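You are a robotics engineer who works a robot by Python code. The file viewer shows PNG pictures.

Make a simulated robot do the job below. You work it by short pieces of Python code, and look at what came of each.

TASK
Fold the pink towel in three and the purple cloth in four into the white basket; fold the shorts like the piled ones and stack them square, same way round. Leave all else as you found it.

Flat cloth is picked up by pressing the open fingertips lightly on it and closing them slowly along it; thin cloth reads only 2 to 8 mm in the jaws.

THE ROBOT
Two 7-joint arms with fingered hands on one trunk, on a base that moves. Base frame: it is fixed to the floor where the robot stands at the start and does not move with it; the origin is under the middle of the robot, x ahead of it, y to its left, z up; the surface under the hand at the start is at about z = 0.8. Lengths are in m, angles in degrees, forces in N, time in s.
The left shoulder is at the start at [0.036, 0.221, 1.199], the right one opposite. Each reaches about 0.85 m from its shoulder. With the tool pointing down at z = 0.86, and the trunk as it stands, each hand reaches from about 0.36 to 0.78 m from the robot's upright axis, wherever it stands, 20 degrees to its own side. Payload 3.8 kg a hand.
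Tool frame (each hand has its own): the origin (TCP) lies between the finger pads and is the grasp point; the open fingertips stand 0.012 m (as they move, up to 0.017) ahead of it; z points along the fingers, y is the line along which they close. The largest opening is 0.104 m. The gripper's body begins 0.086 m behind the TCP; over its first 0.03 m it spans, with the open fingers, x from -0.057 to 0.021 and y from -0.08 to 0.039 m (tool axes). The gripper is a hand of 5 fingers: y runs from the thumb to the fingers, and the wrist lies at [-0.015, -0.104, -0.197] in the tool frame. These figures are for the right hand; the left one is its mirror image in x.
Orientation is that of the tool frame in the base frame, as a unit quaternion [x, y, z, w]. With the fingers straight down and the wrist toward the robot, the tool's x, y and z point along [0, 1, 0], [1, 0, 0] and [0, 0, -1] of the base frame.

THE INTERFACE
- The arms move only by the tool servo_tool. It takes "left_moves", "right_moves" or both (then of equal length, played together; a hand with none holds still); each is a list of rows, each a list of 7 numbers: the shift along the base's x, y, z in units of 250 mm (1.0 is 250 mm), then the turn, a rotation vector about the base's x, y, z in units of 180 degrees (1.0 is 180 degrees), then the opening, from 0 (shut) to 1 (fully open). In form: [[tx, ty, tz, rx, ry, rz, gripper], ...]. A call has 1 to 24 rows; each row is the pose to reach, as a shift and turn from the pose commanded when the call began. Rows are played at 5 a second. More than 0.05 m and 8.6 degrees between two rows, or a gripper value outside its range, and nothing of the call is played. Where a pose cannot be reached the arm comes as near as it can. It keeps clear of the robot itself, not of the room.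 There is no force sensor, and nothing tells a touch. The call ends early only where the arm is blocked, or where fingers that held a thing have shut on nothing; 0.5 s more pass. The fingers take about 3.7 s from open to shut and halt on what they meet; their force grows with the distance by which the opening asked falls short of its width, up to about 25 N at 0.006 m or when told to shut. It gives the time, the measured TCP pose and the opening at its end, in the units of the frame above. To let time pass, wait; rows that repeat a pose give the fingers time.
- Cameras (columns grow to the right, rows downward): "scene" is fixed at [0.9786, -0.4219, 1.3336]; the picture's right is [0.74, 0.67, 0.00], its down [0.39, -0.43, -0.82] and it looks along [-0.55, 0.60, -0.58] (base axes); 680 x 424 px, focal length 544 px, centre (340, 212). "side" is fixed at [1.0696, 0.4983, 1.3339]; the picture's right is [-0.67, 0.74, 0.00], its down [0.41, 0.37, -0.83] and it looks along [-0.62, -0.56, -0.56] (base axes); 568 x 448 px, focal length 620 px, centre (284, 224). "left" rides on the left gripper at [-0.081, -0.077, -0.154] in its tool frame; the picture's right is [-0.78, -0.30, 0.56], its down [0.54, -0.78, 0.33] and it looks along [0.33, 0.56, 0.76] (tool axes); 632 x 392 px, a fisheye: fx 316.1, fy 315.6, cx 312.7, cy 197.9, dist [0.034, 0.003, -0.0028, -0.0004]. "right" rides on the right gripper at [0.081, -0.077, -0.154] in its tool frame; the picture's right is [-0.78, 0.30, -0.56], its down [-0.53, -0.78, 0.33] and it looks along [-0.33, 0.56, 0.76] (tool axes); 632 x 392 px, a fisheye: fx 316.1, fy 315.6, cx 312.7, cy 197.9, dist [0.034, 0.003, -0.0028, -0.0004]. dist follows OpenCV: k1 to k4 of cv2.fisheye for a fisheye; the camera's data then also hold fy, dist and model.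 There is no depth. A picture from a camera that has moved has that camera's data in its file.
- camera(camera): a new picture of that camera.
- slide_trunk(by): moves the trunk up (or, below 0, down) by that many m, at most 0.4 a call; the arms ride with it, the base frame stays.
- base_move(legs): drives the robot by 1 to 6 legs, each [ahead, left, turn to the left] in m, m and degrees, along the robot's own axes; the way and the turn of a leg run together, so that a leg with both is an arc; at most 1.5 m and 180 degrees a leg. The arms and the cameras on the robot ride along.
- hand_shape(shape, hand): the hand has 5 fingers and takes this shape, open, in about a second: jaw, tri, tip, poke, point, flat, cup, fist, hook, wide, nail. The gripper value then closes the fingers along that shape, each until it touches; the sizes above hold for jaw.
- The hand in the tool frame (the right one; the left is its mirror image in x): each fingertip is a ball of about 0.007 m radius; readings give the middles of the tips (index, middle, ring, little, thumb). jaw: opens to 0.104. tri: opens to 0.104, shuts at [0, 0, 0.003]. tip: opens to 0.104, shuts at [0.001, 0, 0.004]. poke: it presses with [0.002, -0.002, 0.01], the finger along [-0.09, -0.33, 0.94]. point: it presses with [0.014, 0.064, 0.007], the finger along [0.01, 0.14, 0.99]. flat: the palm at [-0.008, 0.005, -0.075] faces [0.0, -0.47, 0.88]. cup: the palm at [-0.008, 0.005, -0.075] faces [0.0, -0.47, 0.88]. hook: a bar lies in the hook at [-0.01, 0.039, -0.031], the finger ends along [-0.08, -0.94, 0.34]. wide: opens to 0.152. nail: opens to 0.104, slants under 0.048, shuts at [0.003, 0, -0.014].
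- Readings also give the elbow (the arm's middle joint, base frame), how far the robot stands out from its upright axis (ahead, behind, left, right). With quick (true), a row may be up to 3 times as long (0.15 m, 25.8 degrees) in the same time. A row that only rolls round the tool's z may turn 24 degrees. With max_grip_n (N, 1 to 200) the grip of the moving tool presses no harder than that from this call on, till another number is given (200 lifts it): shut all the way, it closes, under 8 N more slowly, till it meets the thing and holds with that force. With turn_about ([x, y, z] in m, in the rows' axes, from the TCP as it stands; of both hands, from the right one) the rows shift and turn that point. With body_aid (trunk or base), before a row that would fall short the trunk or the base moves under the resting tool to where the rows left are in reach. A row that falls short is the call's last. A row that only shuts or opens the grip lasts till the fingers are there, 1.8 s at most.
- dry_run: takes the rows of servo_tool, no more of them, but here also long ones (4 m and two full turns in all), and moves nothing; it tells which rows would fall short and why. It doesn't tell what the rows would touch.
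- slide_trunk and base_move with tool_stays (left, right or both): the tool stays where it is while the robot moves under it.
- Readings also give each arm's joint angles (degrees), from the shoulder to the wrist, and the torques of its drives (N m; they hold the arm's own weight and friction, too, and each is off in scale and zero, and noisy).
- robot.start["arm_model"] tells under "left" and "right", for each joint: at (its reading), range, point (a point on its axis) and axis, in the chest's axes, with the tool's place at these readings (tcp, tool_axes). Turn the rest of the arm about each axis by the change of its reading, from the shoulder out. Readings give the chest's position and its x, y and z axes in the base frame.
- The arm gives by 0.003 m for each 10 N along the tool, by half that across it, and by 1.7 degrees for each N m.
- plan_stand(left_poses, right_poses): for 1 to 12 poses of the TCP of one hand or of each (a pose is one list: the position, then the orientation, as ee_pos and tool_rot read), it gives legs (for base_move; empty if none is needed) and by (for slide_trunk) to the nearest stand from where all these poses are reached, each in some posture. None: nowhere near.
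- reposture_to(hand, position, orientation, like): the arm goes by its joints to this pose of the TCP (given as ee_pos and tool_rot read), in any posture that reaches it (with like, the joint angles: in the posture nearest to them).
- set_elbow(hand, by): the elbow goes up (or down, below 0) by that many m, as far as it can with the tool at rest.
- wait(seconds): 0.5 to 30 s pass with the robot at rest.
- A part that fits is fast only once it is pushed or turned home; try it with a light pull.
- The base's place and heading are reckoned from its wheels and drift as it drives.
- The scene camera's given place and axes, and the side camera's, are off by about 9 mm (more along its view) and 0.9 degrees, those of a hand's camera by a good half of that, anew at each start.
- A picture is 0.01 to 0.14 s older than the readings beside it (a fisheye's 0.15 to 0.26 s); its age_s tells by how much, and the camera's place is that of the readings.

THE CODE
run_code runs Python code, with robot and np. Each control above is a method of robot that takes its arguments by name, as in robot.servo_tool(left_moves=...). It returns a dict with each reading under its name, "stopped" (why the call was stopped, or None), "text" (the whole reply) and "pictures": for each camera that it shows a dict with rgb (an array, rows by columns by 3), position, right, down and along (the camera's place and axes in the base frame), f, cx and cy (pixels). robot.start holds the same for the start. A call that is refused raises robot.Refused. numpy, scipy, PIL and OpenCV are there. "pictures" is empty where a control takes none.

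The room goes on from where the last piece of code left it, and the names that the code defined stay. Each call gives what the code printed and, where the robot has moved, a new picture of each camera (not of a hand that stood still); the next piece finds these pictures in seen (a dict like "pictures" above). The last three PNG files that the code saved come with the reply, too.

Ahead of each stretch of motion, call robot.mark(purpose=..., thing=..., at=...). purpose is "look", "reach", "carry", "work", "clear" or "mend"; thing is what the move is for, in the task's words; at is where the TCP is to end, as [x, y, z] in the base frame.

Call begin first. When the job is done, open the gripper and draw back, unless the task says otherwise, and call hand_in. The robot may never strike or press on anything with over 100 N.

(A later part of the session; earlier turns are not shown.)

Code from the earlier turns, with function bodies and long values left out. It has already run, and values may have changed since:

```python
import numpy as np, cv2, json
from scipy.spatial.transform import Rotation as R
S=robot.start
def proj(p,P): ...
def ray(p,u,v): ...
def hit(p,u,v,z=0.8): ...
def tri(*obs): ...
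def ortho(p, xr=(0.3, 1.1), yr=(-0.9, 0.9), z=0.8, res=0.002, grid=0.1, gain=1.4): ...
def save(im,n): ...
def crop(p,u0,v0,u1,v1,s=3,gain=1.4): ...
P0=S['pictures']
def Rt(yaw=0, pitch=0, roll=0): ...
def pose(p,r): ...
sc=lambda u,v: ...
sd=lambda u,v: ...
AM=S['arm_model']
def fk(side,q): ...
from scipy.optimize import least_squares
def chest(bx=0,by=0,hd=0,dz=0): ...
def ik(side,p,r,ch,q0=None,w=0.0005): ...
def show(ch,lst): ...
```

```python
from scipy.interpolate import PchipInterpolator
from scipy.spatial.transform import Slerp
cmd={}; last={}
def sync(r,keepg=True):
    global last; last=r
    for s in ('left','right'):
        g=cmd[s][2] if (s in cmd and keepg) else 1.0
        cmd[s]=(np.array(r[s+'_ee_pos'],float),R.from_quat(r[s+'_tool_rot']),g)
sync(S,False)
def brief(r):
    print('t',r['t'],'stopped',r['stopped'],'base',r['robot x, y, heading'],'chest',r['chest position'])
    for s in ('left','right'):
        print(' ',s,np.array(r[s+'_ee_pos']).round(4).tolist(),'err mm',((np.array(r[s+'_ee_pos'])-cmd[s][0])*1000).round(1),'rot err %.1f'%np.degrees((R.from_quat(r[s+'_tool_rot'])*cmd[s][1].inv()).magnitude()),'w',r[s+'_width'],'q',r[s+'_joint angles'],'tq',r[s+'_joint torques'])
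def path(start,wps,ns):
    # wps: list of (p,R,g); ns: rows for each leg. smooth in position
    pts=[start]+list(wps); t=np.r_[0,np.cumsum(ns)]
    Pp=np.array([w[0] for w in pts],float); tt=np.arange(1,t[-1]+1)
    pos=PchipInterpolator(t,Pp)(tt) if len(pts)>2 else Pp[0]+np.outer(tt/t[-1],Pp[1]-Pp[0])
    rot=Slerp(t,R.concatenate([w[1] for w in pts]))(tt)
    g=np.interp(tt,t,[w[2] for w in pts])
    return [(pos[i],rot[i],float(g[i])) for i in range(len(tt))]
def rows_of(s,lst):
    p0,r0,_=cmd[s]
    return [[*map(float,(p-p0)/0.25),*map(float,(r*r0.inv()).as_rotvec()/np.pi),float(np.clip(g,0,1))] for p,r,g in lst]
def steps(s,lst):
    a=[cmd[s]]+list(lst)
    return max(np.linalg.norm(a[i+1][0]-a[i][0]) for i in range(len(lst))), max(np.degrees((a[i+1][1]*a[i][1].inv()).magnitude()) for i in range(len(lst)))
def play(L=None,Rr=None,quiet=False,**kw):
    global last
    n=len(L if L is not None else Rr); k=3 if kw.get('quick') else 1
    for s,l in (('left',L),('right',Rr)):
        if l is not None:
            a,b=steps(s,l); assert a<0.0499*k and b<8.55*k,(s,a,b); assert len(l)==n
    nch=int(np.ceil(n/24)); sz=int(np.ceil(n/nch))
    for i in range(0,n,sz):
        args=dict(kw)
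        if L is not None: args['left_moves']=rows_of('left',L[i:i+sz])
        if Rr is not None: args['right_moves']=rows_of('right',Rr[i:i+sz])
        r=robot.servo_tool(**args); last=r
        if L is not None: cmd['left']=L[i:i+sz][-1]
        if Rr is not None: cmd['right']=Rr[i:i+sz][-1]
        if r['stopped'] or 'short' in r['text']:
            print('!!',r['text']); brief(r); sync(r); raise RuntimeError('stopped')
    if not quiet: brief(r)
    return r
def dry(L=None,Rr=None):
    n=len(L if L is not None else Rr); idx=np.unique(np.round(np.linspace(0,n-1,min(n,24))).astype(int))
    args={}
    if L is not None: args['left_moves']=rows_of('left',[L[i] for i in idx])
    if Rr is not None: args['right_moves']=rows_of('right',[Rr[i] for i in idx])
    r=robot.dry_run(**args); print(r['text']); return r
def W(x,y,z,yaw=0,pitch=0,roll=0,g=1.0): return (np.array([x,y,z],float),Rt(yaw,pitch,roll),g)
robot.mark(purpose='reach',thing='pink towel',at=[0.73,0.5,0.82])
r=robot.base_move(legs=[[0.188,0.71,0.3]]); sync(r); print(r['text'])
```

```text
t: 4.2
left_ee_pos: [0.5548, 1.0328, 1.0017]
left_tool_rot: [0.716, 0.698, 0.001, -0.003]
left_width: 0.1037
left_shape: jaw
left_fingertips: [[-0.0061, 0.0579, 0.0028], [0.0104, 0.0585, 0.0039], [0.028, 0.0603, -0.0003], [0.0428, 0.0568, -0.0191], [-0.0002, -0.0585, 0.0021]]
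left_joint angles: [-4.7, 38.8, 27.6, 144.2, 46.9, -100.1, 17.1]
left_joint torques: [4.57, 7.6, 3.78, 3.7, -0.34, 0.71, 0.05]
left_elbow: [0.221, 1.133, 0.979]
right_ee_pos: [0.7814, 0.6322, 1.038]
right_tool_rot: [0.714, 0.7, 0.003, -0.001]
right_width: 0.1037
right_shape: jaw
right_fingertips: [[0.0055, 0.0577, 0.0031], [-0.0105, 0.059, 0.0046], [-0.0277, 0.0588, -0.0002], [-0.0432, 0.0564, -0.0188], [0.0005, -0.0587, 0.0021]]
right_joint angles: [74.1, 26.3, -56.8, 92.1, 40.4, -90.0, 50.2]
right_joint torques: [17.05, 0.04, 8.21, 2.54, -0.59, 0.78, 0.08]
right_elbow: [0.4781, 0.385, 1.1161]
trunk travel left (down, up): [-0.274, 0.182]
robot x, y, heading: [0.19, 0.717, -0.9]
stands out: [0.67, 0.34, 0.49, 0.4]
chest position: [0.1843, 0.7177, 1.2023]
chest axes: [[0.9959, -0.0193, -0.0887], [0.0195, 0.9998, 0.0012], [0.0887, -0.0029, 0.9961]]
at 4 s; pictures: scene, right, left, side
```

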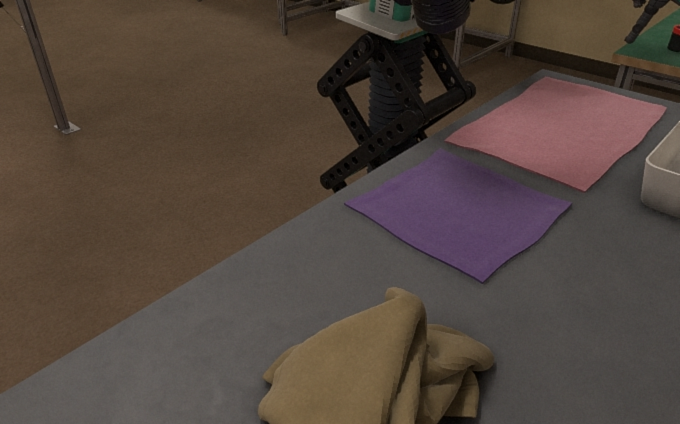

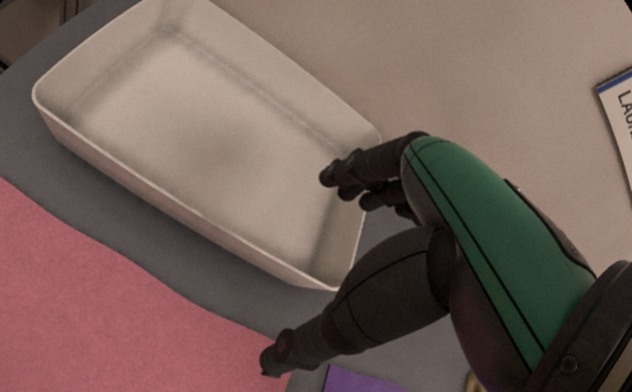

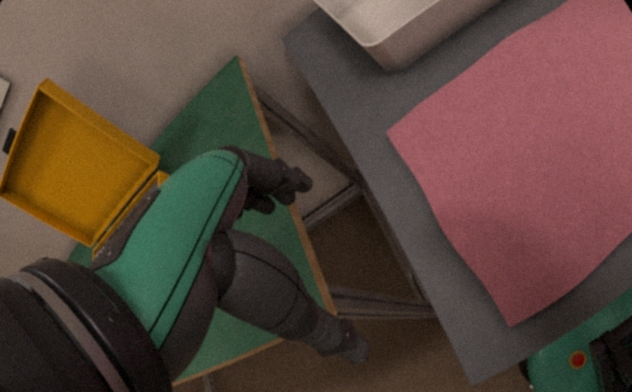

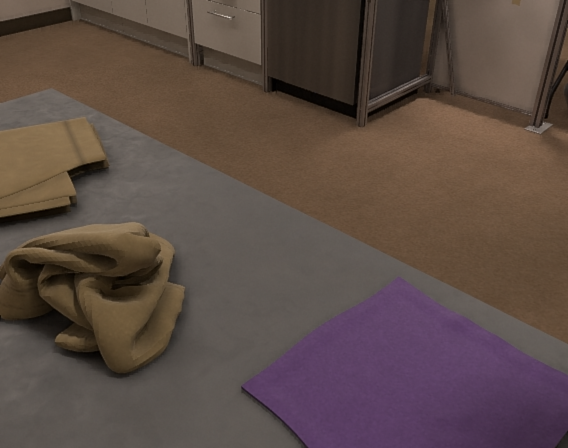

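```python
P1=dict(seen)
save(np.hstack([ortho(P1['left'],xr=(0.35,1.2),yr=(0.35,1.1),res=0.00125),ortho(P1['right'],xr=(0.35,1.2),yr=(0.35,1.1),res=0.00125)]),'o1')
save(np.hstack([ortho(P1['left'],xr=(0.7,1.2),yr=(0.35,1.1),z=0.885,res=0.00125),ortho(P1['right'],xr=(0.7,1.2),yr=(0.35,1.1),z=0.885,res=0.00125)]),'o2')
print(tri((P1['left'],387,132),(P0['scene'],667,107)))
print(tri((P1['left'],510,326),(P0['scene'],545,76)))
print(tri((P1['left'],368,47),(P1['right'],33,95)))
print(tri((P1['right'],329,364),(P0['scene'],571,204)))
```

```text
(array([0.752, 0.958, 0.801]), array([0.002, 0.002]))
(array([0.458, 0.955, 0.797]), array([0.005, 0.005]))
(array([0.835, 0.911, 0.884]), array([0.007, 0.007]))
(array([0.752, 0.422, 0.798]), array([0.001, 0.001]))
at 4 s; pictures: o1.png, o2.png
```

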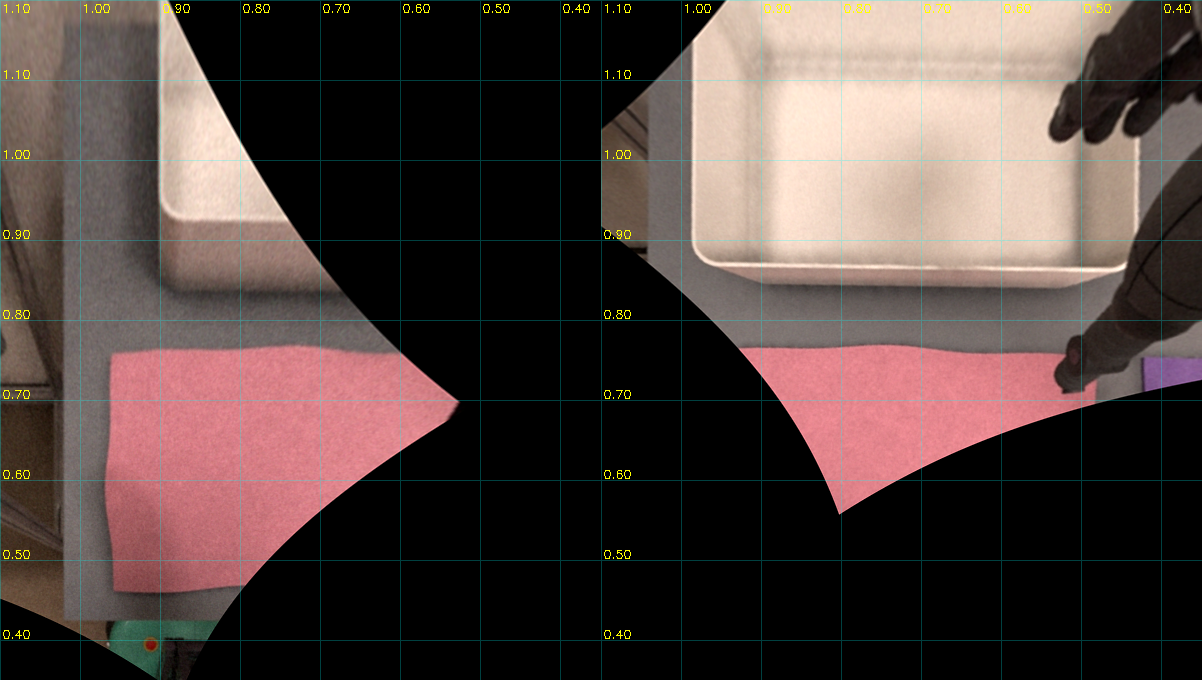

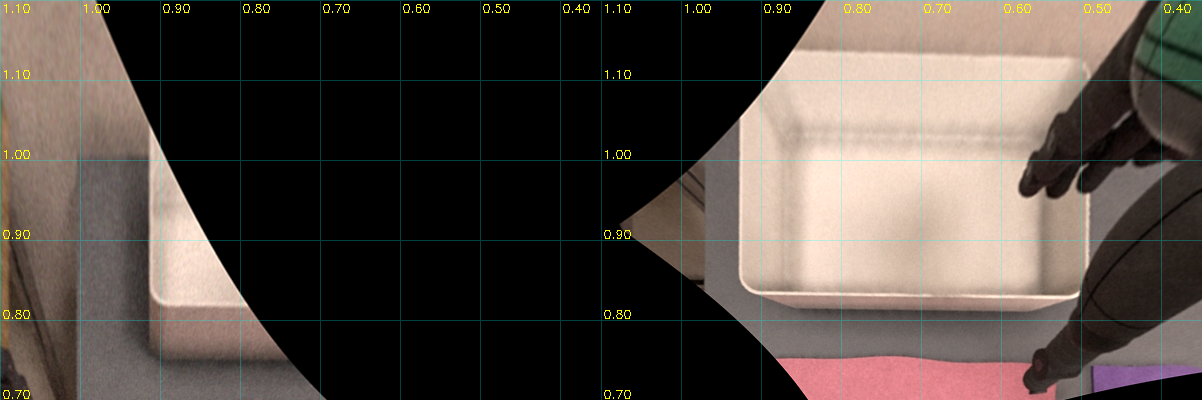

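```python
def path(start,wps,ns,ease=0.5):
    pts=[start]+list(wps); t=np.r_[0,np.cumsum(ns)].astype(float); N=int(t[-1])
    u=np.arange(1,N+1)/N
    if len(pts)==2: u=(1-ease)*u+ease*(1-np.cos(np.pi*u))/2
    tt=np.clip(u*N,0,N); Pp=np.array([w[0] for w in pts],float)
    pos=PchipInterpolator(t,Pp)(tt)
    rot=Slerp(t,R.concatenate([w[1] for w in pts]))(tt)
    g=np.interp(tt,t,[w[2] for w in pts])
    return [(pos[i],rot[i],float(g[i])) for i in range(N)]
L=path(cmd['left'],[W(0.487,0.512,0.85,-90,g=0.45)],[17])
Rr=path(cmd['right'],[W(0.722,0.517,0.85,90,g=0.45)],[17])
print(steps('left',L),steps('right',Rr))
d=dry(L,Rr)
```

```text
(np.float64(0.041298306287921596), np.float64(6.68898401727545)) (np.float64(0.017250863065245342), np.float64(6.884886796896458))
left hand would fall short: row 1, 2, 3, 4, 5, 6, 7, 8, 9, 10, 11, 12, 13, 14, 15, 16, 17 (row 1: joint 4 at its end (1 is at the shoulder); short by 0.018 m and 3.0 degrees; another posture of the arm reaches the last pose; with body_aid the robot looks for a place from which the rows are in reach)
left fingertips at the last pose, as now bent (base frame): [[0.481, 0.455, 0.847], [0.498, 0.454, 0.846], [0.515, 0.453, 0.85], [0.53, 0.456, 0.869], [0.487, 0.572, 0.848]]
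right fingertips at the last pose, as now bent (base frame): [[0.716, 0.576, 0.847], [0.733, 0.577, 0.846], [0.75, 0.577, 0.85], [0.765, 0.575, 0.869], [0.722, 0.459, 0.848]]
at 4 s; pictures: scene, side
```

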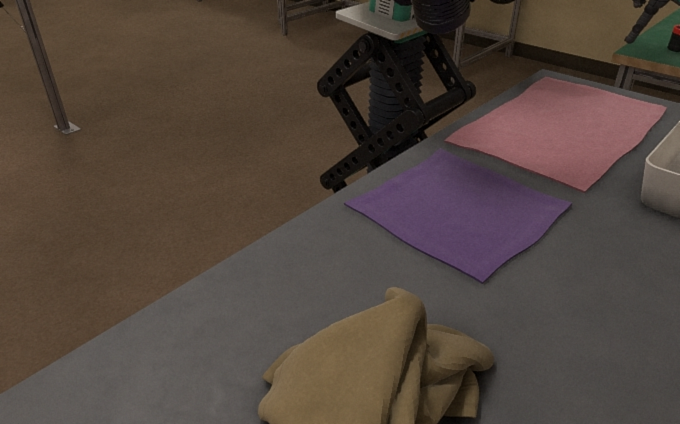

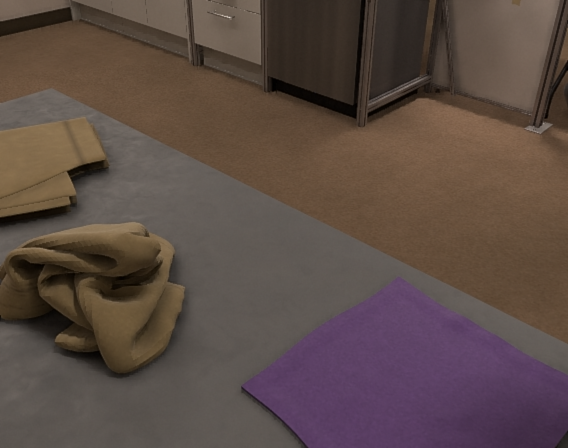

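```python
L=path(cmd['left'],[W(0.585,0.93,0.915,-32,g=0.8),W(0.545,0.70,0.875,-70,g=0.55),W(0.487,0.512,0.85,-90,g=0.45)],[5,6,6])
print(steps('left',L))
d=dry(L,Rr)
```

```text
(np.float64(0.043730502884296266), np.float64(6.333333333333354))
every row is in reach
left fingertips at the last pose, as now bent (base frame): [[0.481, 0.455, 0.847], [0.498, 0.454, 0.846], [0.515, 0.453, 0.85], [0.53, 0.456, 0.869], [0.487, 0.572, 0.848]]
right fingertips at the last pose, as now bent (base frame): [[0.716, 0.576, 0.847], [0.733, 0.577, 0.846], [0.75, 0.577, 0.85], [0.765, 0.575, 0.869], [0.722, 0.459, 0.848]]
at 4 s; pictures: scene, side
```

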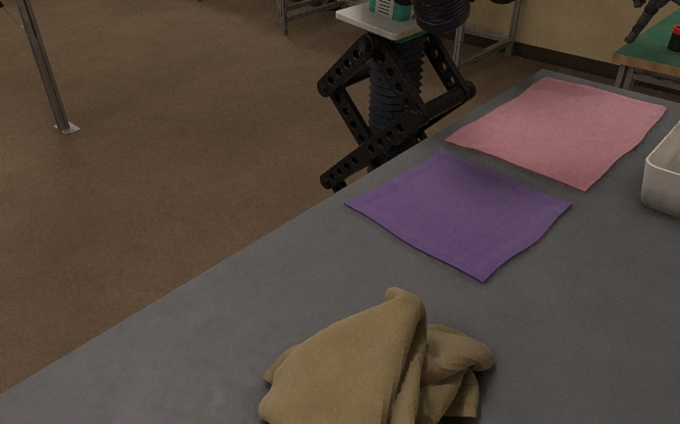

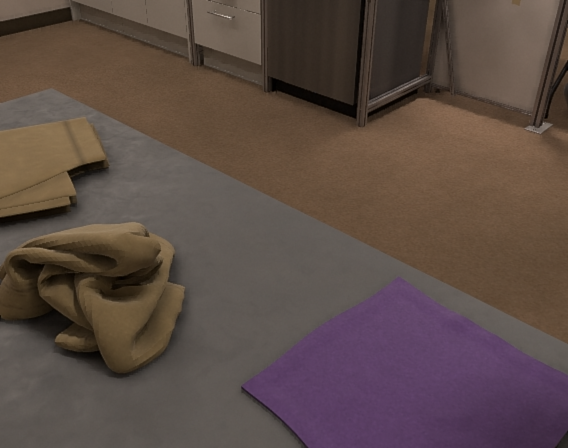

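```python
robot.mark(purpose='reach',thing='pink towel',at=[0.722,0.517,0.85])
r=play(L,Rr); print(r['left_fingertips'],r['right_fingertips'])
```

```text
t 8.0 stopped None base [0.19, 0.7169, -0.9] chest [0.185, 0.7186, 1.2019]
  left [0.487, 0.5122, 0.8493] err mm [ 0.   0.2 -0.7] rot err 0.4 w 0.0475 q [35.4, 0.2, -62.6, 98.9, 40.0, -76.0, -17.7] tq [8.87, -6.74, 3.78, 6.83, 0.16, 0.8, 0.05]
  right [0.7215, 0.5185, 0.85] err mm [-0.5  1.5  0. ] rot err 0.4 w 0.0467 q [56.4, 38.8, -51.1, 69.6, 93.9, -78.3, -74.1] tq [16.42, 2.91, 7.22, 3.08, 0.73, 0.34, 0.14]
[[-0.0058, 0.0313, 0.0042], [0.0109, 0.0314, 0.0041], [0.0273, 0.0309, -0.0008], [0.0432, 0.0326, -0.0123], [-0.0001, -0.0323, 0.0027]] [[0.0061, 0.0304, 0.004], [-0.0108, 0.0314, 0.0038], [-0.0278, 0.0309, 0.0006], [-0.0428, 0.0329, -0.0122], [-0.0001, -0.0305, 0.003]]
at 8 s; pictures: scene, right, left, side
```

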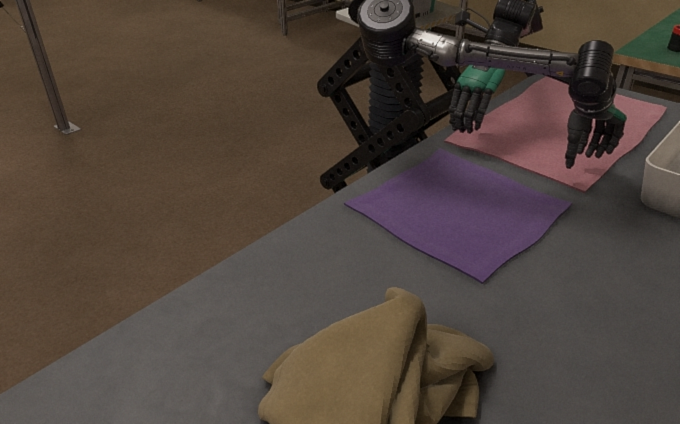

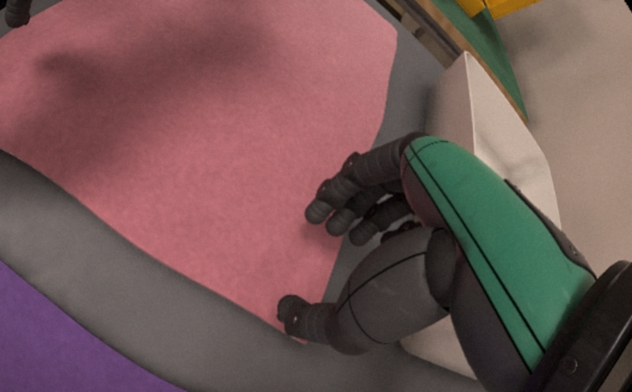

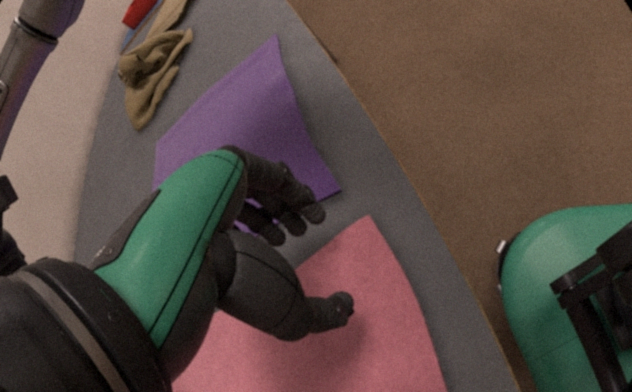

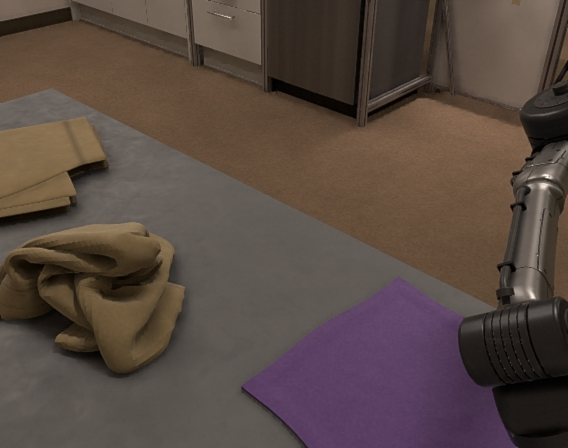

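```python
P2=dict(seen)
def tips(r,s):
    return np.array(r[s+'_ee_pos'])+R.from_quat(r[s+'_tool_rot']).apply(np.array(r[s+'_fingertips']))
def overlay(p,pts,box,s=4,gain=1.6,col=(0,255,0)):
    im=crop(p,*box,s,gain).copy()
    for u,v in proj(p,pts): cv2.circle(im,(int((u+0.5-box[0])*s),int((v+0.5-box[1])*s)),3,col,-1)
    return im
a=overlay(P2['right'],tips(r,'right'),(250,170,400,360)); b=overlay(P2['left'],tips(r,'left'),(240,160,390,350))
save(np.hstack([a,b]),'c1')
save(overlay(P2['scene'],np.vstack([tips(r,'right'),tips(r,'left')]),(430,80,640,220),5),'c2')
save(np.hstack([ortho(P2['left'],xr=(0.4,0.8),yr=(0.35,0.65),res=0.0005,grid=0.05),ortho(P2['right'],xr=(0.4,0.8),yr=(0.35,0.65),res=0.0005,grid=0.05)]),'o1')
```

```text
at 8 s; pictures: c1.png, c2.png, o1.png
```

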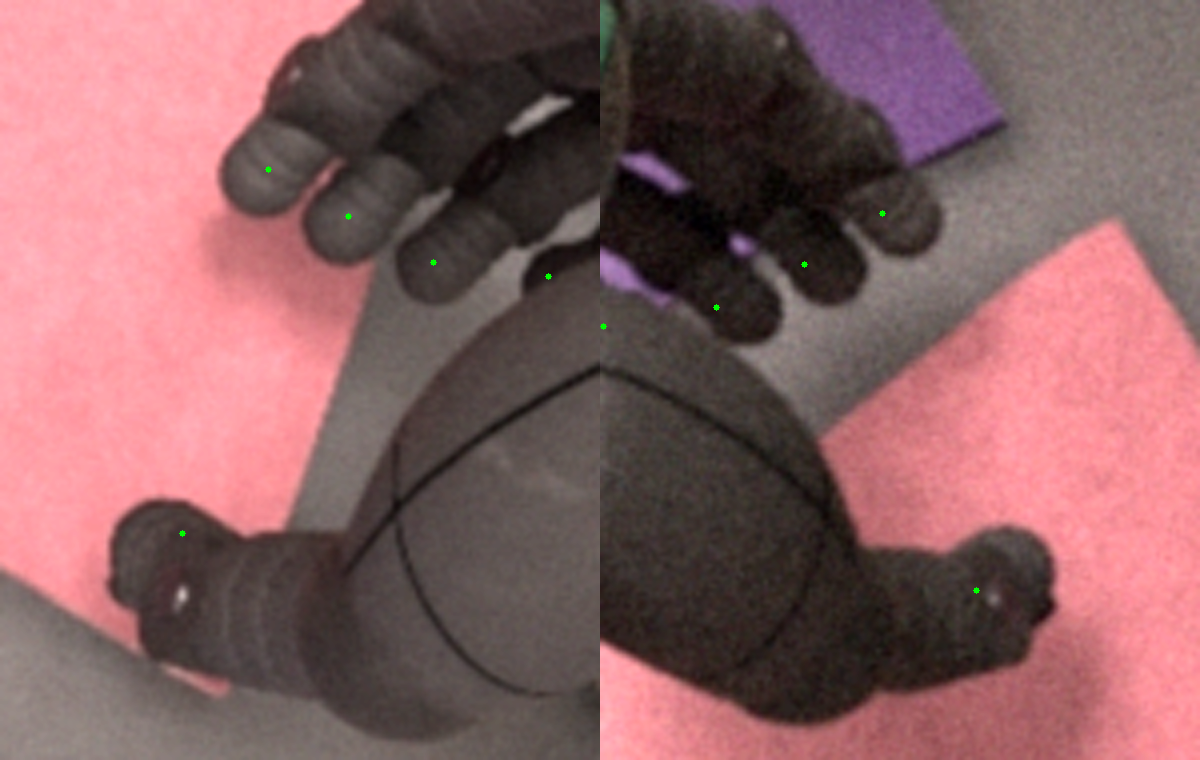

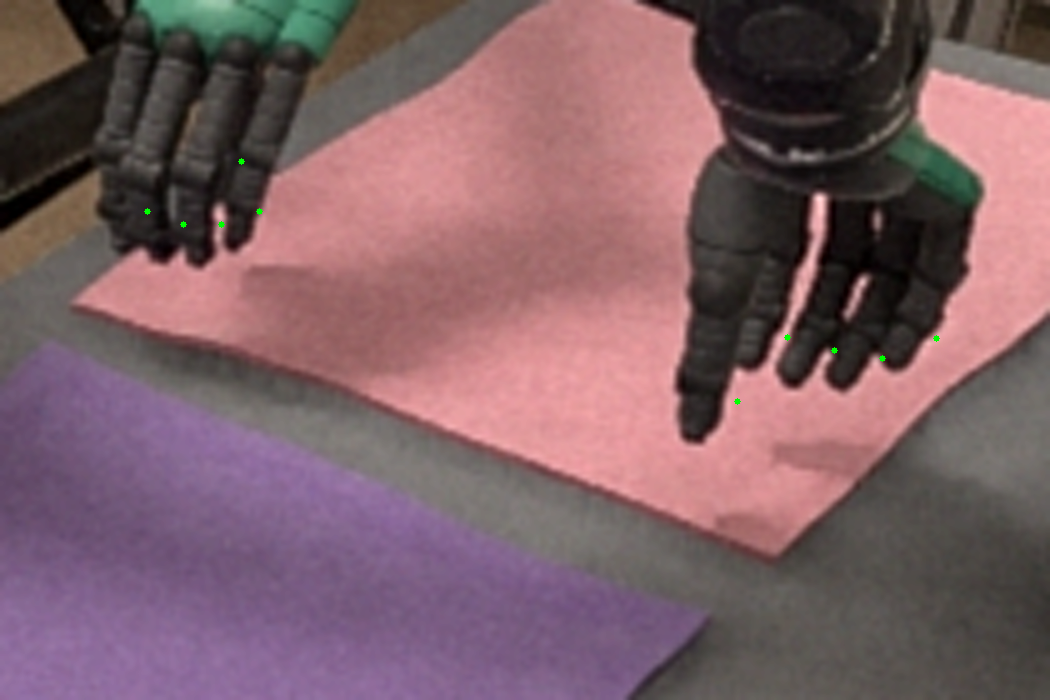

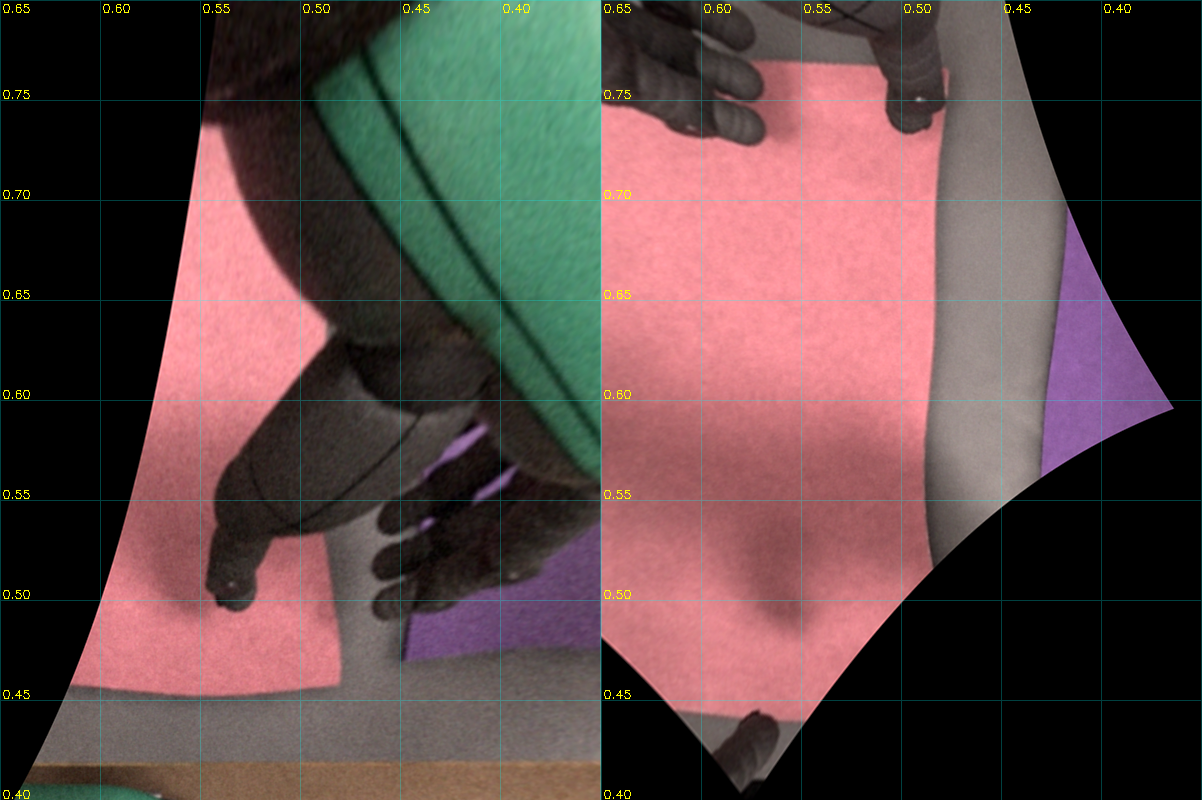

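```python
def score(p,col):
    im=cv2.GaussianBlur(p['rgb'].astype(np.float32),(0,0),0.7); Rr_,G,B=im[...,0],im[...,1],im[...,2]
    if col=='pink': return (Rr_-G)+0.5*(B-G)
    if col=='purple': return (B-G)
def corner(p,u,v,col,rad=14):
    sc_=score(p,col); k=6
    u0,v0=int(max(u-rad,0)),int(max(v-rad,0)); pa=sc_[v0:int(v+rad+1),u0:int(u+rad+1)]
    pa=cv2.resize(pa,None,fx=k,fy=k,interpolation=cv2.INTER_CUBIC)
    th=(np.percentile(pa,95)+np.percentile(pa,30))/2
    m=(pa>th).astype(np.uint8); cs,_=cv2.findContours(m,cv2.RETR_EXTERNAL,cv2.CHAIN_APPROX_NONE)
    c=max(cs,key=len)[:,0,:].astype(float)
    ok=(c[:,0]>1)&(c[:,1]>1)&(c[:,0]<m.shape[1]-2)&(c[:,1]<m.shape[0]-2); c=(c[ok]+0.5)/k-0.5+[u0,v0]
    ys,xs=np.nonzero(m); cen=(np.array([xs.mean(),ys.mean()])+.5)/k-.5+[u0,v0]
    d=np.array([u,v])-cen; d/=np.linalg.norm(d); tip=c[np.argmax(c@d)]
    dist=np.linalg.norm(c-tip,axis=1); side=(c-tip)@np.array([-d[1],d[0]])
    A=np.zeros((2,2)); b=np.zeros(2)
    for sg in (1,-1):
        q=c[(dist>2.5)&(dist<rad-2)&(side*sg>0)]; mu=q.mean(0); n=np.linalg.svd(q-mu)[2][1]; A+=np.outer(n,n); b+=n*(n@mu)
    return np.linalg.solve(A,b)
PS=[P0,P1,P2]
obs_raw=[ # set, cam, point, u,v,color
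(0,'scene','uNR',345,204,'purple'),(0,'scene','uFR',483,281,'purple'),(0,'scene','uFL',571,205,'purple'),(0,'scene','uNL',439,151,'purple'),
(0,'scene','pNR',444,140,'pink'),(0,'scene','pNL',545,76,'pink'),(0,'scene','pFL',667,107,'pink'),(0,'scene','pFR',586,190,'pink'),
(0,'side','uNR',399,277,'purple'),(0,'side','uFR',243,388,'purple'),
(0,'left','uNR',480,146,'purple'),(0,'left','uFR',388,34,'purple'),(0,'left','uFL',267,120,'purple'),(0,'left','uNL',303,251,'purple'),(0,'left','pFR',247,137,'pink'),
(0,'right','uFR',123,101,'purple'),
(1,'left','pFL',387,132,'pink'),(1,'left','pNL',510,326,'pink'),(1,'right','uFL',329,364,'purple'),
(2,'left','pNR',369,214,'pink'),(2,'left','uNL',341,190,'purple'),(2,'left','uNR',277,35,'purple'),(2,'right','pFL',397,33,'pink')]
OBS=[]
for k,c,n,u,v,col in obs_raw:
    try: uv=corner(PS[k][c],u,v,col)
    except Exception as e: uv=np.array([u,v],float); print('fail')
    print(k,c,n,(u,v),uv.round(1))
    if np.linalg.norm(uv-[u,v])>3: uv=np.array([u,v],float)
    OBS.append((k,c,n,uv))
OBS.append((2,'right','pFR',np.array([250+226/4-.5,170+699/4-.5])))
a=overlay(P0['scene'],tips(S,'right'),(230,110,350,210),6,2); b=overlay(P0['side'],tips(S,'right'),(135,30,255,130),6,2)
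save(np.hstack([a,b]),'c1')
save(overlay(P0['scene'],tips(S,'left'),(310,0,430,100),6,2),'c2')
```

```text
0 scene uNR (345, 204) [342.1 202.9]
0 scene uFR (483, 281) [481.8 282.7]
0 scene uFL (571, 205) [572.5 202.5]
0 scene uNL (439, 151) [439.3 147.5]
0 scene pNR (444, 140) [443.  140.3]
0 scene pNL (545, 76) [545.6  76. ]
0 scene pFL (667, 107) [667.7 106.4]
0 scene pFR (586, 190) [584.  191.7]
0 side uNR (399, 277) [398.5 275.8]
0 side uFR (243, 388) [240.  385.8]
0 left uNR (480, 146) [480.6 144.5]
0 left uFR (388, 34) [386.6  31.4]
0 left uFL (267, 120) [266.  119.4]
0 left uNL (303, 251) [301.8 252.1]
0 left pFR (247, 137) [248.5 135.3]
0 right uFR (123, 101) [124.1 100.3]
1 left pFL (387, 132) [385.2 131.8]
1 left pNL (510, 326) [509.3 327.2]
1 right uFL (329, 364) [329.8 363.3]
2 left pNR (369, 214) [368.2 214.1]
2 left uNL (341, 190) [340.8 189.5]
2 left uNR (277, 35) [276.2  31. ]
2 right pFL (397, 33) [396.6  31.2]
at 8 s; pictures: c1.png, c2.png
```

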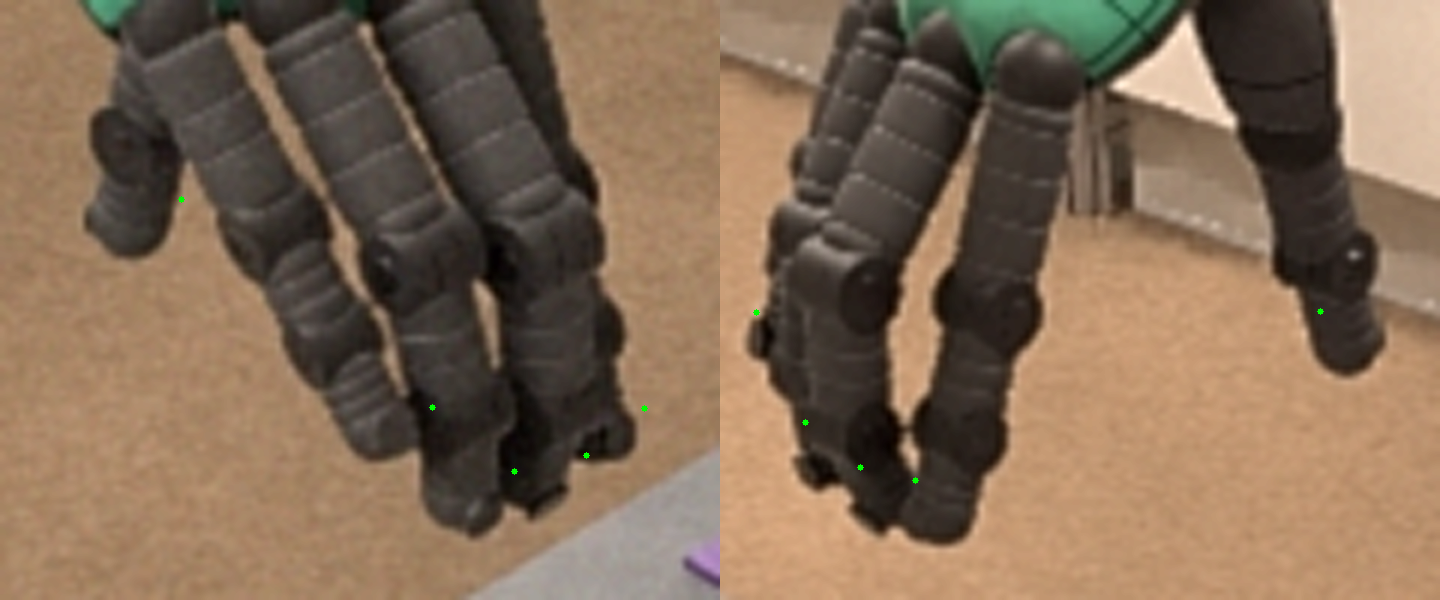

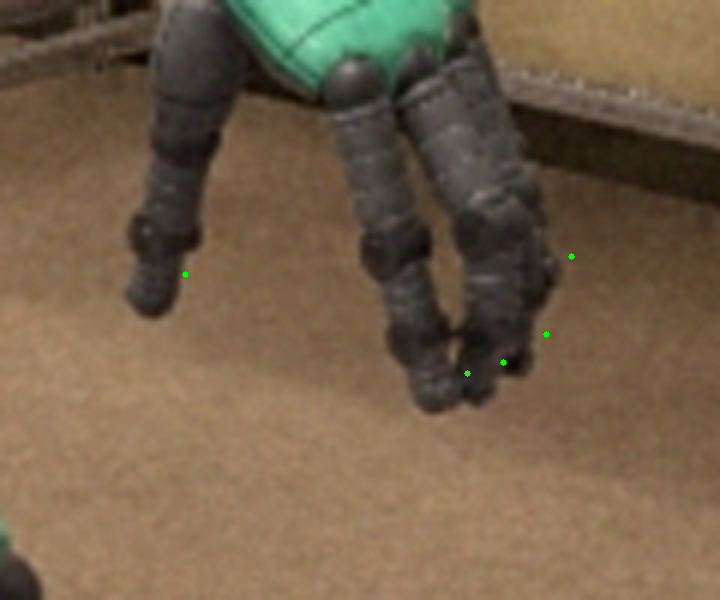

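```python
RD=[S,None,r]
TIP=[]
def addtip(k,c,hand,i,u,v,box,s): TIP.append((k,c,hand,tips(RD[k],hand)[i],np.array([box[0]+u/s-.5,box[1]+v/s-.5])))
for i,u,v in [(4,128,222),(3,380,428),(2,462,498),(0,602,428)]: addtip(0,'scene','right',i,u,v,(230,110),6)
for i,u,v in [(4,627,343),(0,218,510)]: addtip(0,'side','right',i,u,v,(135,30),6)
for i,u,v in [(4,153,293),(0,437,388)]: addtip(0,'scene','left',i,u,v,(310,0),6)
for i,u,v in [(4,698,423),(0,752,350),(1,795,370),(2,843,372),(3,897,352)]: addtip(2,'scene','right',i,u,v,(430,80),5)
for i,u,v in [(2,198,249),(3,236,233)]: addtip(2,'scene','left',i,u,v,(430,80),5)
for i,u,v in [(0,266,170),(1,347,222),(2,438,263),(4,160,548)]: addtip(2,'right','right',i,u,v,(250,170),4)
for i,u,v in [(0,303,215),(1,228,264),(2,143,305),(4,408,570)]: addtip(2,'left','left',i,u,v,(240,160),4)
CN=['scene','side','left','right']
def adj(p,x6):
    M=np.array([p['right'],p['down'],p['along']]).T
    M2=M@R.from_rotvec(x6[3:]).as_matrix(); q=dict(p)
    q['position']=p['position']+M@x6[:3]; q['right'],q['down'],q['along']=M2.T; return q
def shiftcam(p,d3,c=(0.19,0.717,0),dp=np.zeros(3)):
    Rz=R.from_euler('z',d3[2]); q=dict(p); c=np.array(c)
    q['position']=Rz.apply(p['position']-c)+c+[d3[0],d3[1],0]+dp
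    for a in ('right','down','along'): q[a]=Rz.apply(p[a])
    return q
names=sorted(set(o[2] for o in OBS))
init={n:hit(PS[0]['scene'],*[o[3] for o in OBS if o[2]==n and o[1]=='scene'][0]) for n in names}
def unpack(x):
    cam={c:x[6*i:6*i+6] for i,c in enumerate(CN)}; drift=x[24:27]; zt=x[27]
    arm={(k,h):x[28+3*(2*k+j):31+3*(2*k+j)] for k in range(3) for j,h in enumerate(('left','right'))}
    pts={n:np.r_[x[46+2*i:48+2*i],zt] for i,n in enumerate(names)}
    return cam,drift,zt,arm,pts
def resid(x,verbose=False):
    cam,drift,zt,arm,pts=unpack(x); out=[]
    def getcam(k,c):
        p=adj(PS[k][c],cam[c])
        if c in('left','right'): p=shiftcam(p,drift if k>0 else np.zeros(3),dp=arm[(k,c)])
        return p
    for k,c,n,uv in OBS:
        e=proj(getcam(k,c),pts[n])[0]-uv; out+=list(e/1.3)
        if verbose: print(k,c,n,e.round(1))
    for k,c,h,X,uv in TIP:
        X2=shiftcam({'position':X,'right':X,'down':X,'along':X},drift if k>0 else np.zeros(3),dp=arm[(k,h)])['position']
        e=proj(getcam(k,c),X2)[0]-uv; out+=list(e/(2.0 if c in('left','right') else 1.2))
        if verbose: print(k,c,h,e.round(1))
    for c in CN:
        s=1 if c in('scene','side') else 0.55
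        out+=list(cam[c][:3]/(0.006*s))+list(cam[c][3:]/(np.radians(0.6)*s))
    out+=list(drift/[0.008,0.008,0.01])
    for k in arm: out+=list(arm[k]/0.002)
    for h in('left','right'): out+=list((arm[(0,h)]-arm[(1,h)])/0.0005)
    return np.array(out)
x0=np.r_[np.zeros(27),0.8,np.zeros(18),np.concatenate([init[n][:2] for n in names])]
sol=least_squares(resid,x0,loss='soft_l1'); resid(sol.x,True)
CAM,drift,zt,arm,pts=unpack(sol.x); np.set_printoptions(precision=4)
print(CAM,drift,zt,arm,pts,sep='\n'); print('sd zt',np.sqrt(np.linalg.inv(sol.jac.T@sol.jac)[27,27]))
```

```text
0 scene uNR [-0.9 -0.9]
0 scene uFR [ 3.3 -0. ]
0 scene uFL [-0.2  0.9]
0 scene uNL [ 0.1 -3.5]
0 scene pNR [ 0.1 -0.2]
0 scene pNL [-0.3  0.1]
0 scene pFL [-0.5  0.9]
0 scene pFR [0.2 0.3]
0 side uNR [0.7 0.6]
0 side uFR [ 0.2 -0.4]
0 left uNR [-0.3 -1.1]
0 left uFR [-0.  -0.3]
0 left uFL [0.9 0.7]
0 left uNL [-0.1 -0. ]
0 left pFR [ 0.4 -0.1]
0 right uFR [-0.1  1.3]
1 left pFL [-0.3  0.2]
1 left pNL [-0.1 -0.1]
1 right uFL [-0.4 -0.5]
2 left pNR [-0. -0.]
2 left uNL [-0.2 -0.2]
2 left uNR [-0.4 -0.6]
2 right pFL [-0.   0.4]
2 right pFR [-0.1 -0.2]
0 scene right [1.3 0.1]
0 scene right [-0.   0.5]
0 scene right [ 0.1 -0.7]
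0 scene right [-1.3  0.2]
0 side right [-0.9 -0. ]
0 side right [-0.  -0.1]
0 scene left [0.  0.2]
0 scene left [-0.7  0.6]
2 scene right [ 0.4 -1.1]
2 scene right [-0.3  0.7]
2 scene right [ 0.4 -0.7]
2 scene right [0.4 0.4]
2 scene right [0.2 0.5]
2 scene left [-0.2 -0.8]
2 scene left [-0.3 -0.2]
2 right right [-0.6 -0.7]
2 right right [ 0.2 -1.4]
2 right right [-0.3  0.6]
2 right right [2.6 0.8]
2 left left [ 1.1 -0.3]
2 left left [0.6 0. ]
2 left left [-0.2  0.3]
2 left left [-1.   3.5]
{'scene': array([ 0.0068, -0.0012, -0.0018,  0.0041,  0.003 ,  0.0039]), 'side': array([-0.0009, -0.0029, -0.0018,  0.0039, -0.0013, -0.0073]), 'left': array([-0.0042,  0.0006, -0.0029,  0.0036,  0.    , -0.0026]), 'right': array([ 0.0011,  0.0004,  0.0098, -0.002 , -0.0018, -0.0038])}
[ 0.0028 -0.0043  0.0035]
0.8058678725117732
{(0, 'left'): array([0.001 , 0.0001, 0.0006]), (0, 'right'): array([-0.0009,  0.0006, -0.0006]), (1, 'left'): array([0.001 , 0.0002, 0.0006]), (1, 'right'): array([-0.0008,  0.0006, -0.0006]), (2, 'left'): array([ 0.0014, -0.0019,  0.0005]), (2, 'right'): array([-0.0039, -0.0003, -0.0011])}
{'pFL': array([0.7615, 0.9612, 0.8059]), 'pFR': array([0.7618, 0.4765, 0.8059]), 'pNL': array([0.4653, 0.9568, 0.8059]), 'pNR': array([0.4649, 0.4757, 0.8059]), 'uFL': array([0.7607, 0.4271, 0.8059]), 'uFR': array([0.7508, 0.1481, 0.8059]), 'uNL': array([0.4768, 0.4433, 0.8059]), 'uNR': array([0.4669, 0.1642, 0.8059])}
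sd zt 0.0016446808334399086
at 8 s; pictures: none, as the robot has not moved
```

```python
DR={'d':drift.copy(),'c':np.array([0.19,0.717,0])}
def cal(pics):
    out={}
    for c,p in pics.items():
        q=adj(p,CAM[c])
        if c in('scene','side'):
            d=DR['d']; q=shiftcam(q,[-d[0],-d[1],0]); q=shiftcam(q,[0,0,-d[2]],c=DR['c'])
        out[c]=q
    return out
robot.mark(purpose='reach',thing='pink towel',at=[0.728,0.519,0.815])
L=path(cmd['left'],[W(0.49,0.523,0.83,-90,g=0.45),W(0.49,0.523,0.815,-90,g=0.45)],[2,3])
Rr=path(cmd['right'],[W(0.728,0.519,0.83,90,g=0.45),W(0.728,0.519,0.815,90,g=0.45)],[2,3])
r=play(L,Rr); print(r['left_fingertips'],r['right_fingertips'])
```

```text
t 9.5 stopped None base [0.19, 0.7169, -0.9] chest [0.1842, 0.7188, 1.2025]
  left [0.4903, 0.5238, 0.8154] err mm [0.3 0.8 0.4] rot err 0.3 w 0.0479 q [33.2, 2.9, -63.1, 96.9, 40.5, -71.4, -21.4] tq [8.32, -5.9, 3.5, 6.15, 0.18, 0.63, 0.01]
  right [0.7281, 0.5205, 0.8165] err mm [0.1 1.5 1.5] rot err 0.5 w 0.0467 q [56.3, 35.9, -53.7, 63.2, 94.3, -75.3, -78.5] tq [15.14, 2.18, 6.23, 1.98, 0.45, 0.18, 0.0]
[[-0.0058, 0.0313, 0.0042], [0.0109, 0.0314, 0.0041], [0.0273, 0.0309, -0.0008], [0.0432, 0.0326, -0.0123], [-0.0001, -0.0323, 0.0027]] [[0.0061, 0.0304, 0.004], [-0.0116, 0.0299, 0.004], [-0.0278, 0.0309, 0.0006], [-0.0428, 0.0329, -0.0122], [-0.0001, -0.0305, 0.003]]
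at 10 s; pictures: scene, right, left, side
```

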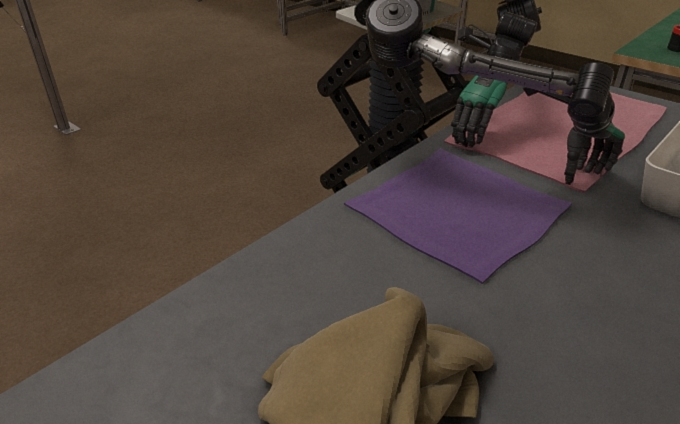

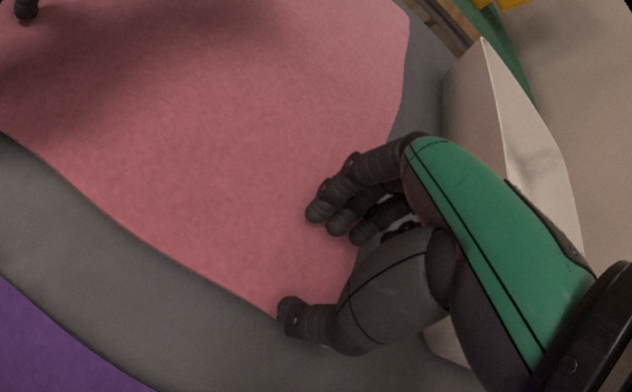

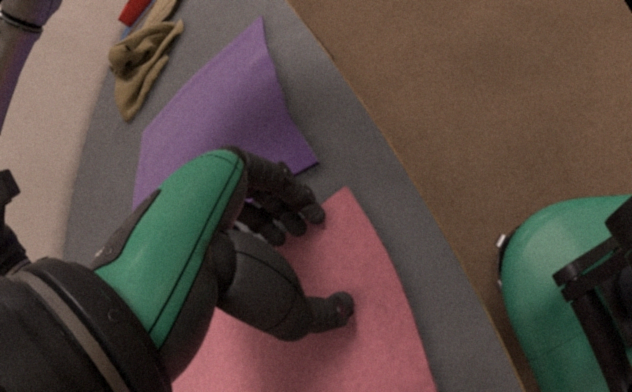

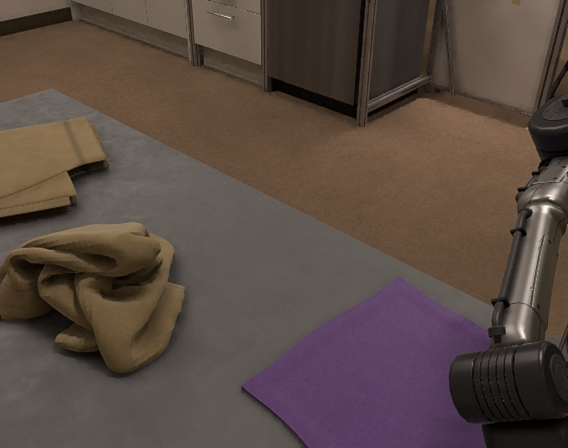

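```python
def hold(s,n,g=None,dz=0):
    p,r_,g0=cmd[s]; g=g0 if g is None else g
    return [(p+[0,0,dz*min(1,(i+1)/2)],r_,g0+(g-g0)*(i+1)/n) for i in range(n)]
def closing(s,dz,n=10):
    p,r_,g0=cmd[s]
    return [(p+[0,0,dz],r_,g0)]+[(p+[0,0,dz],r_,g0*(1-(i+1)/n)) for i in range(n)]
robot.mark(purpose='reach',thing='pink towel',at=[0.728,0.519,0.813])
r=play(closing('left',-0.0028),closing('right',-0.002)); print(r['left_fingertips'],r['right_fingertips'])
```

```text
t 12.9 stopped None base [0.19, 0.7169, -0.9] chest [0.1837, 0.7192, 1.2025]
  left [0.49, 0.5237, 0.8139] err mm [0.  0.7 1.7] rot err 0.3 w 0.0106 q [33.0, 2.9, -63.2, 96.7, 40.5, -71.1, -21.6] tq [7.54, -5.68, 2.52, 5.1, 0.18, 0.07, 0.01]
  right [0.7278, 0.5211, 0.8158] err mm [-0.2  2.1  2.8] rot err 0.5 w 0.011 q [56.3, 35.6, -53.7, 62.8, 94.4, -75.4, -78.8] tq [14.47, 3.04, 5.98, 2.24, 0.04, 0.56, 0.0]
[[-0.006, 0.0128, 0.0034], [0.0115, 0.0117, 0.0029], [0.0265, 0.0098, 0.0013], [0.0438, 0.0098, -0.0123], [0.0, -0.0053, 0.0001]] [[0.0047, 0.0119, 0.0031], [-0.0105, 0.0132, 0.0027], [-0.0275, 0.0085, -0.0003], [-0.0425, 0.0119, -0.0111], [0.0024, -0.0038, -0.0006]]
at 13 s; pictures: scene, right, left, side
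```

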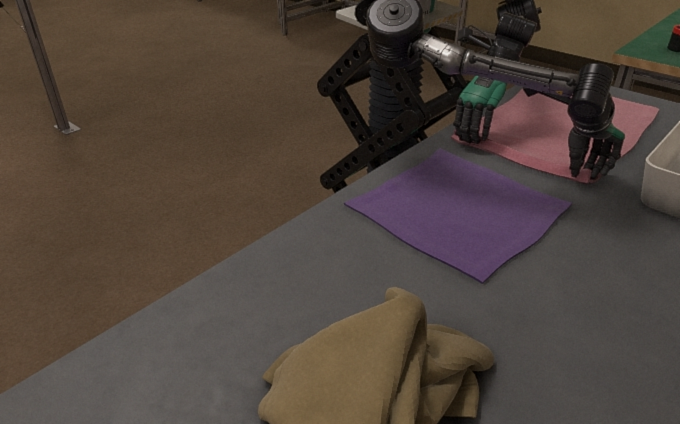

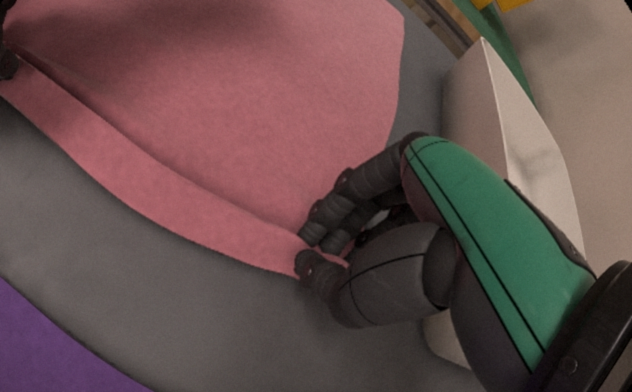

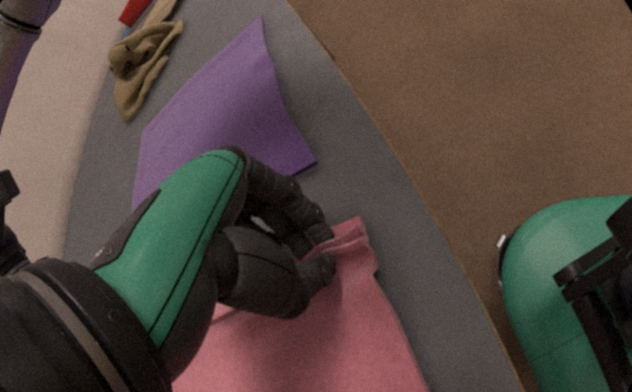

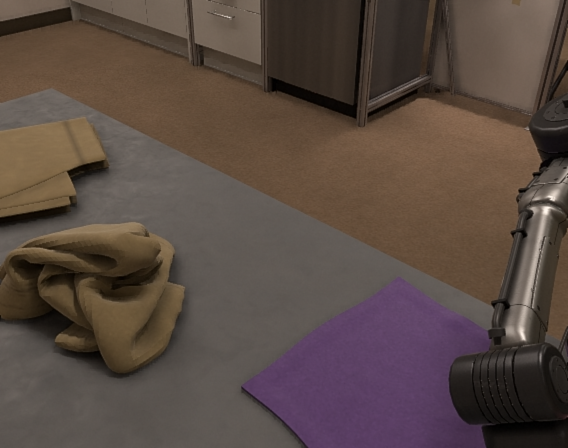

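```python
C=cal(seen)
save(np.hstack([ortho(C['scene'],xr=(0.4,0.85),yr=(0.4,1.0),z=0.806,res=0.001,grid=0.05),ortho(C['right'],xr=(0.4,0.85),yr=(0.4,1.0),z=0.806,res=0.001,grid=0.05)]),'o1')
save(np.hstack([crop(C['right'],240,170,400,330,4),crop(C['left'],250,170,410,330,4)]),'c1')
```

```text
at 13 s; pictures: o1.png, c1.png
```

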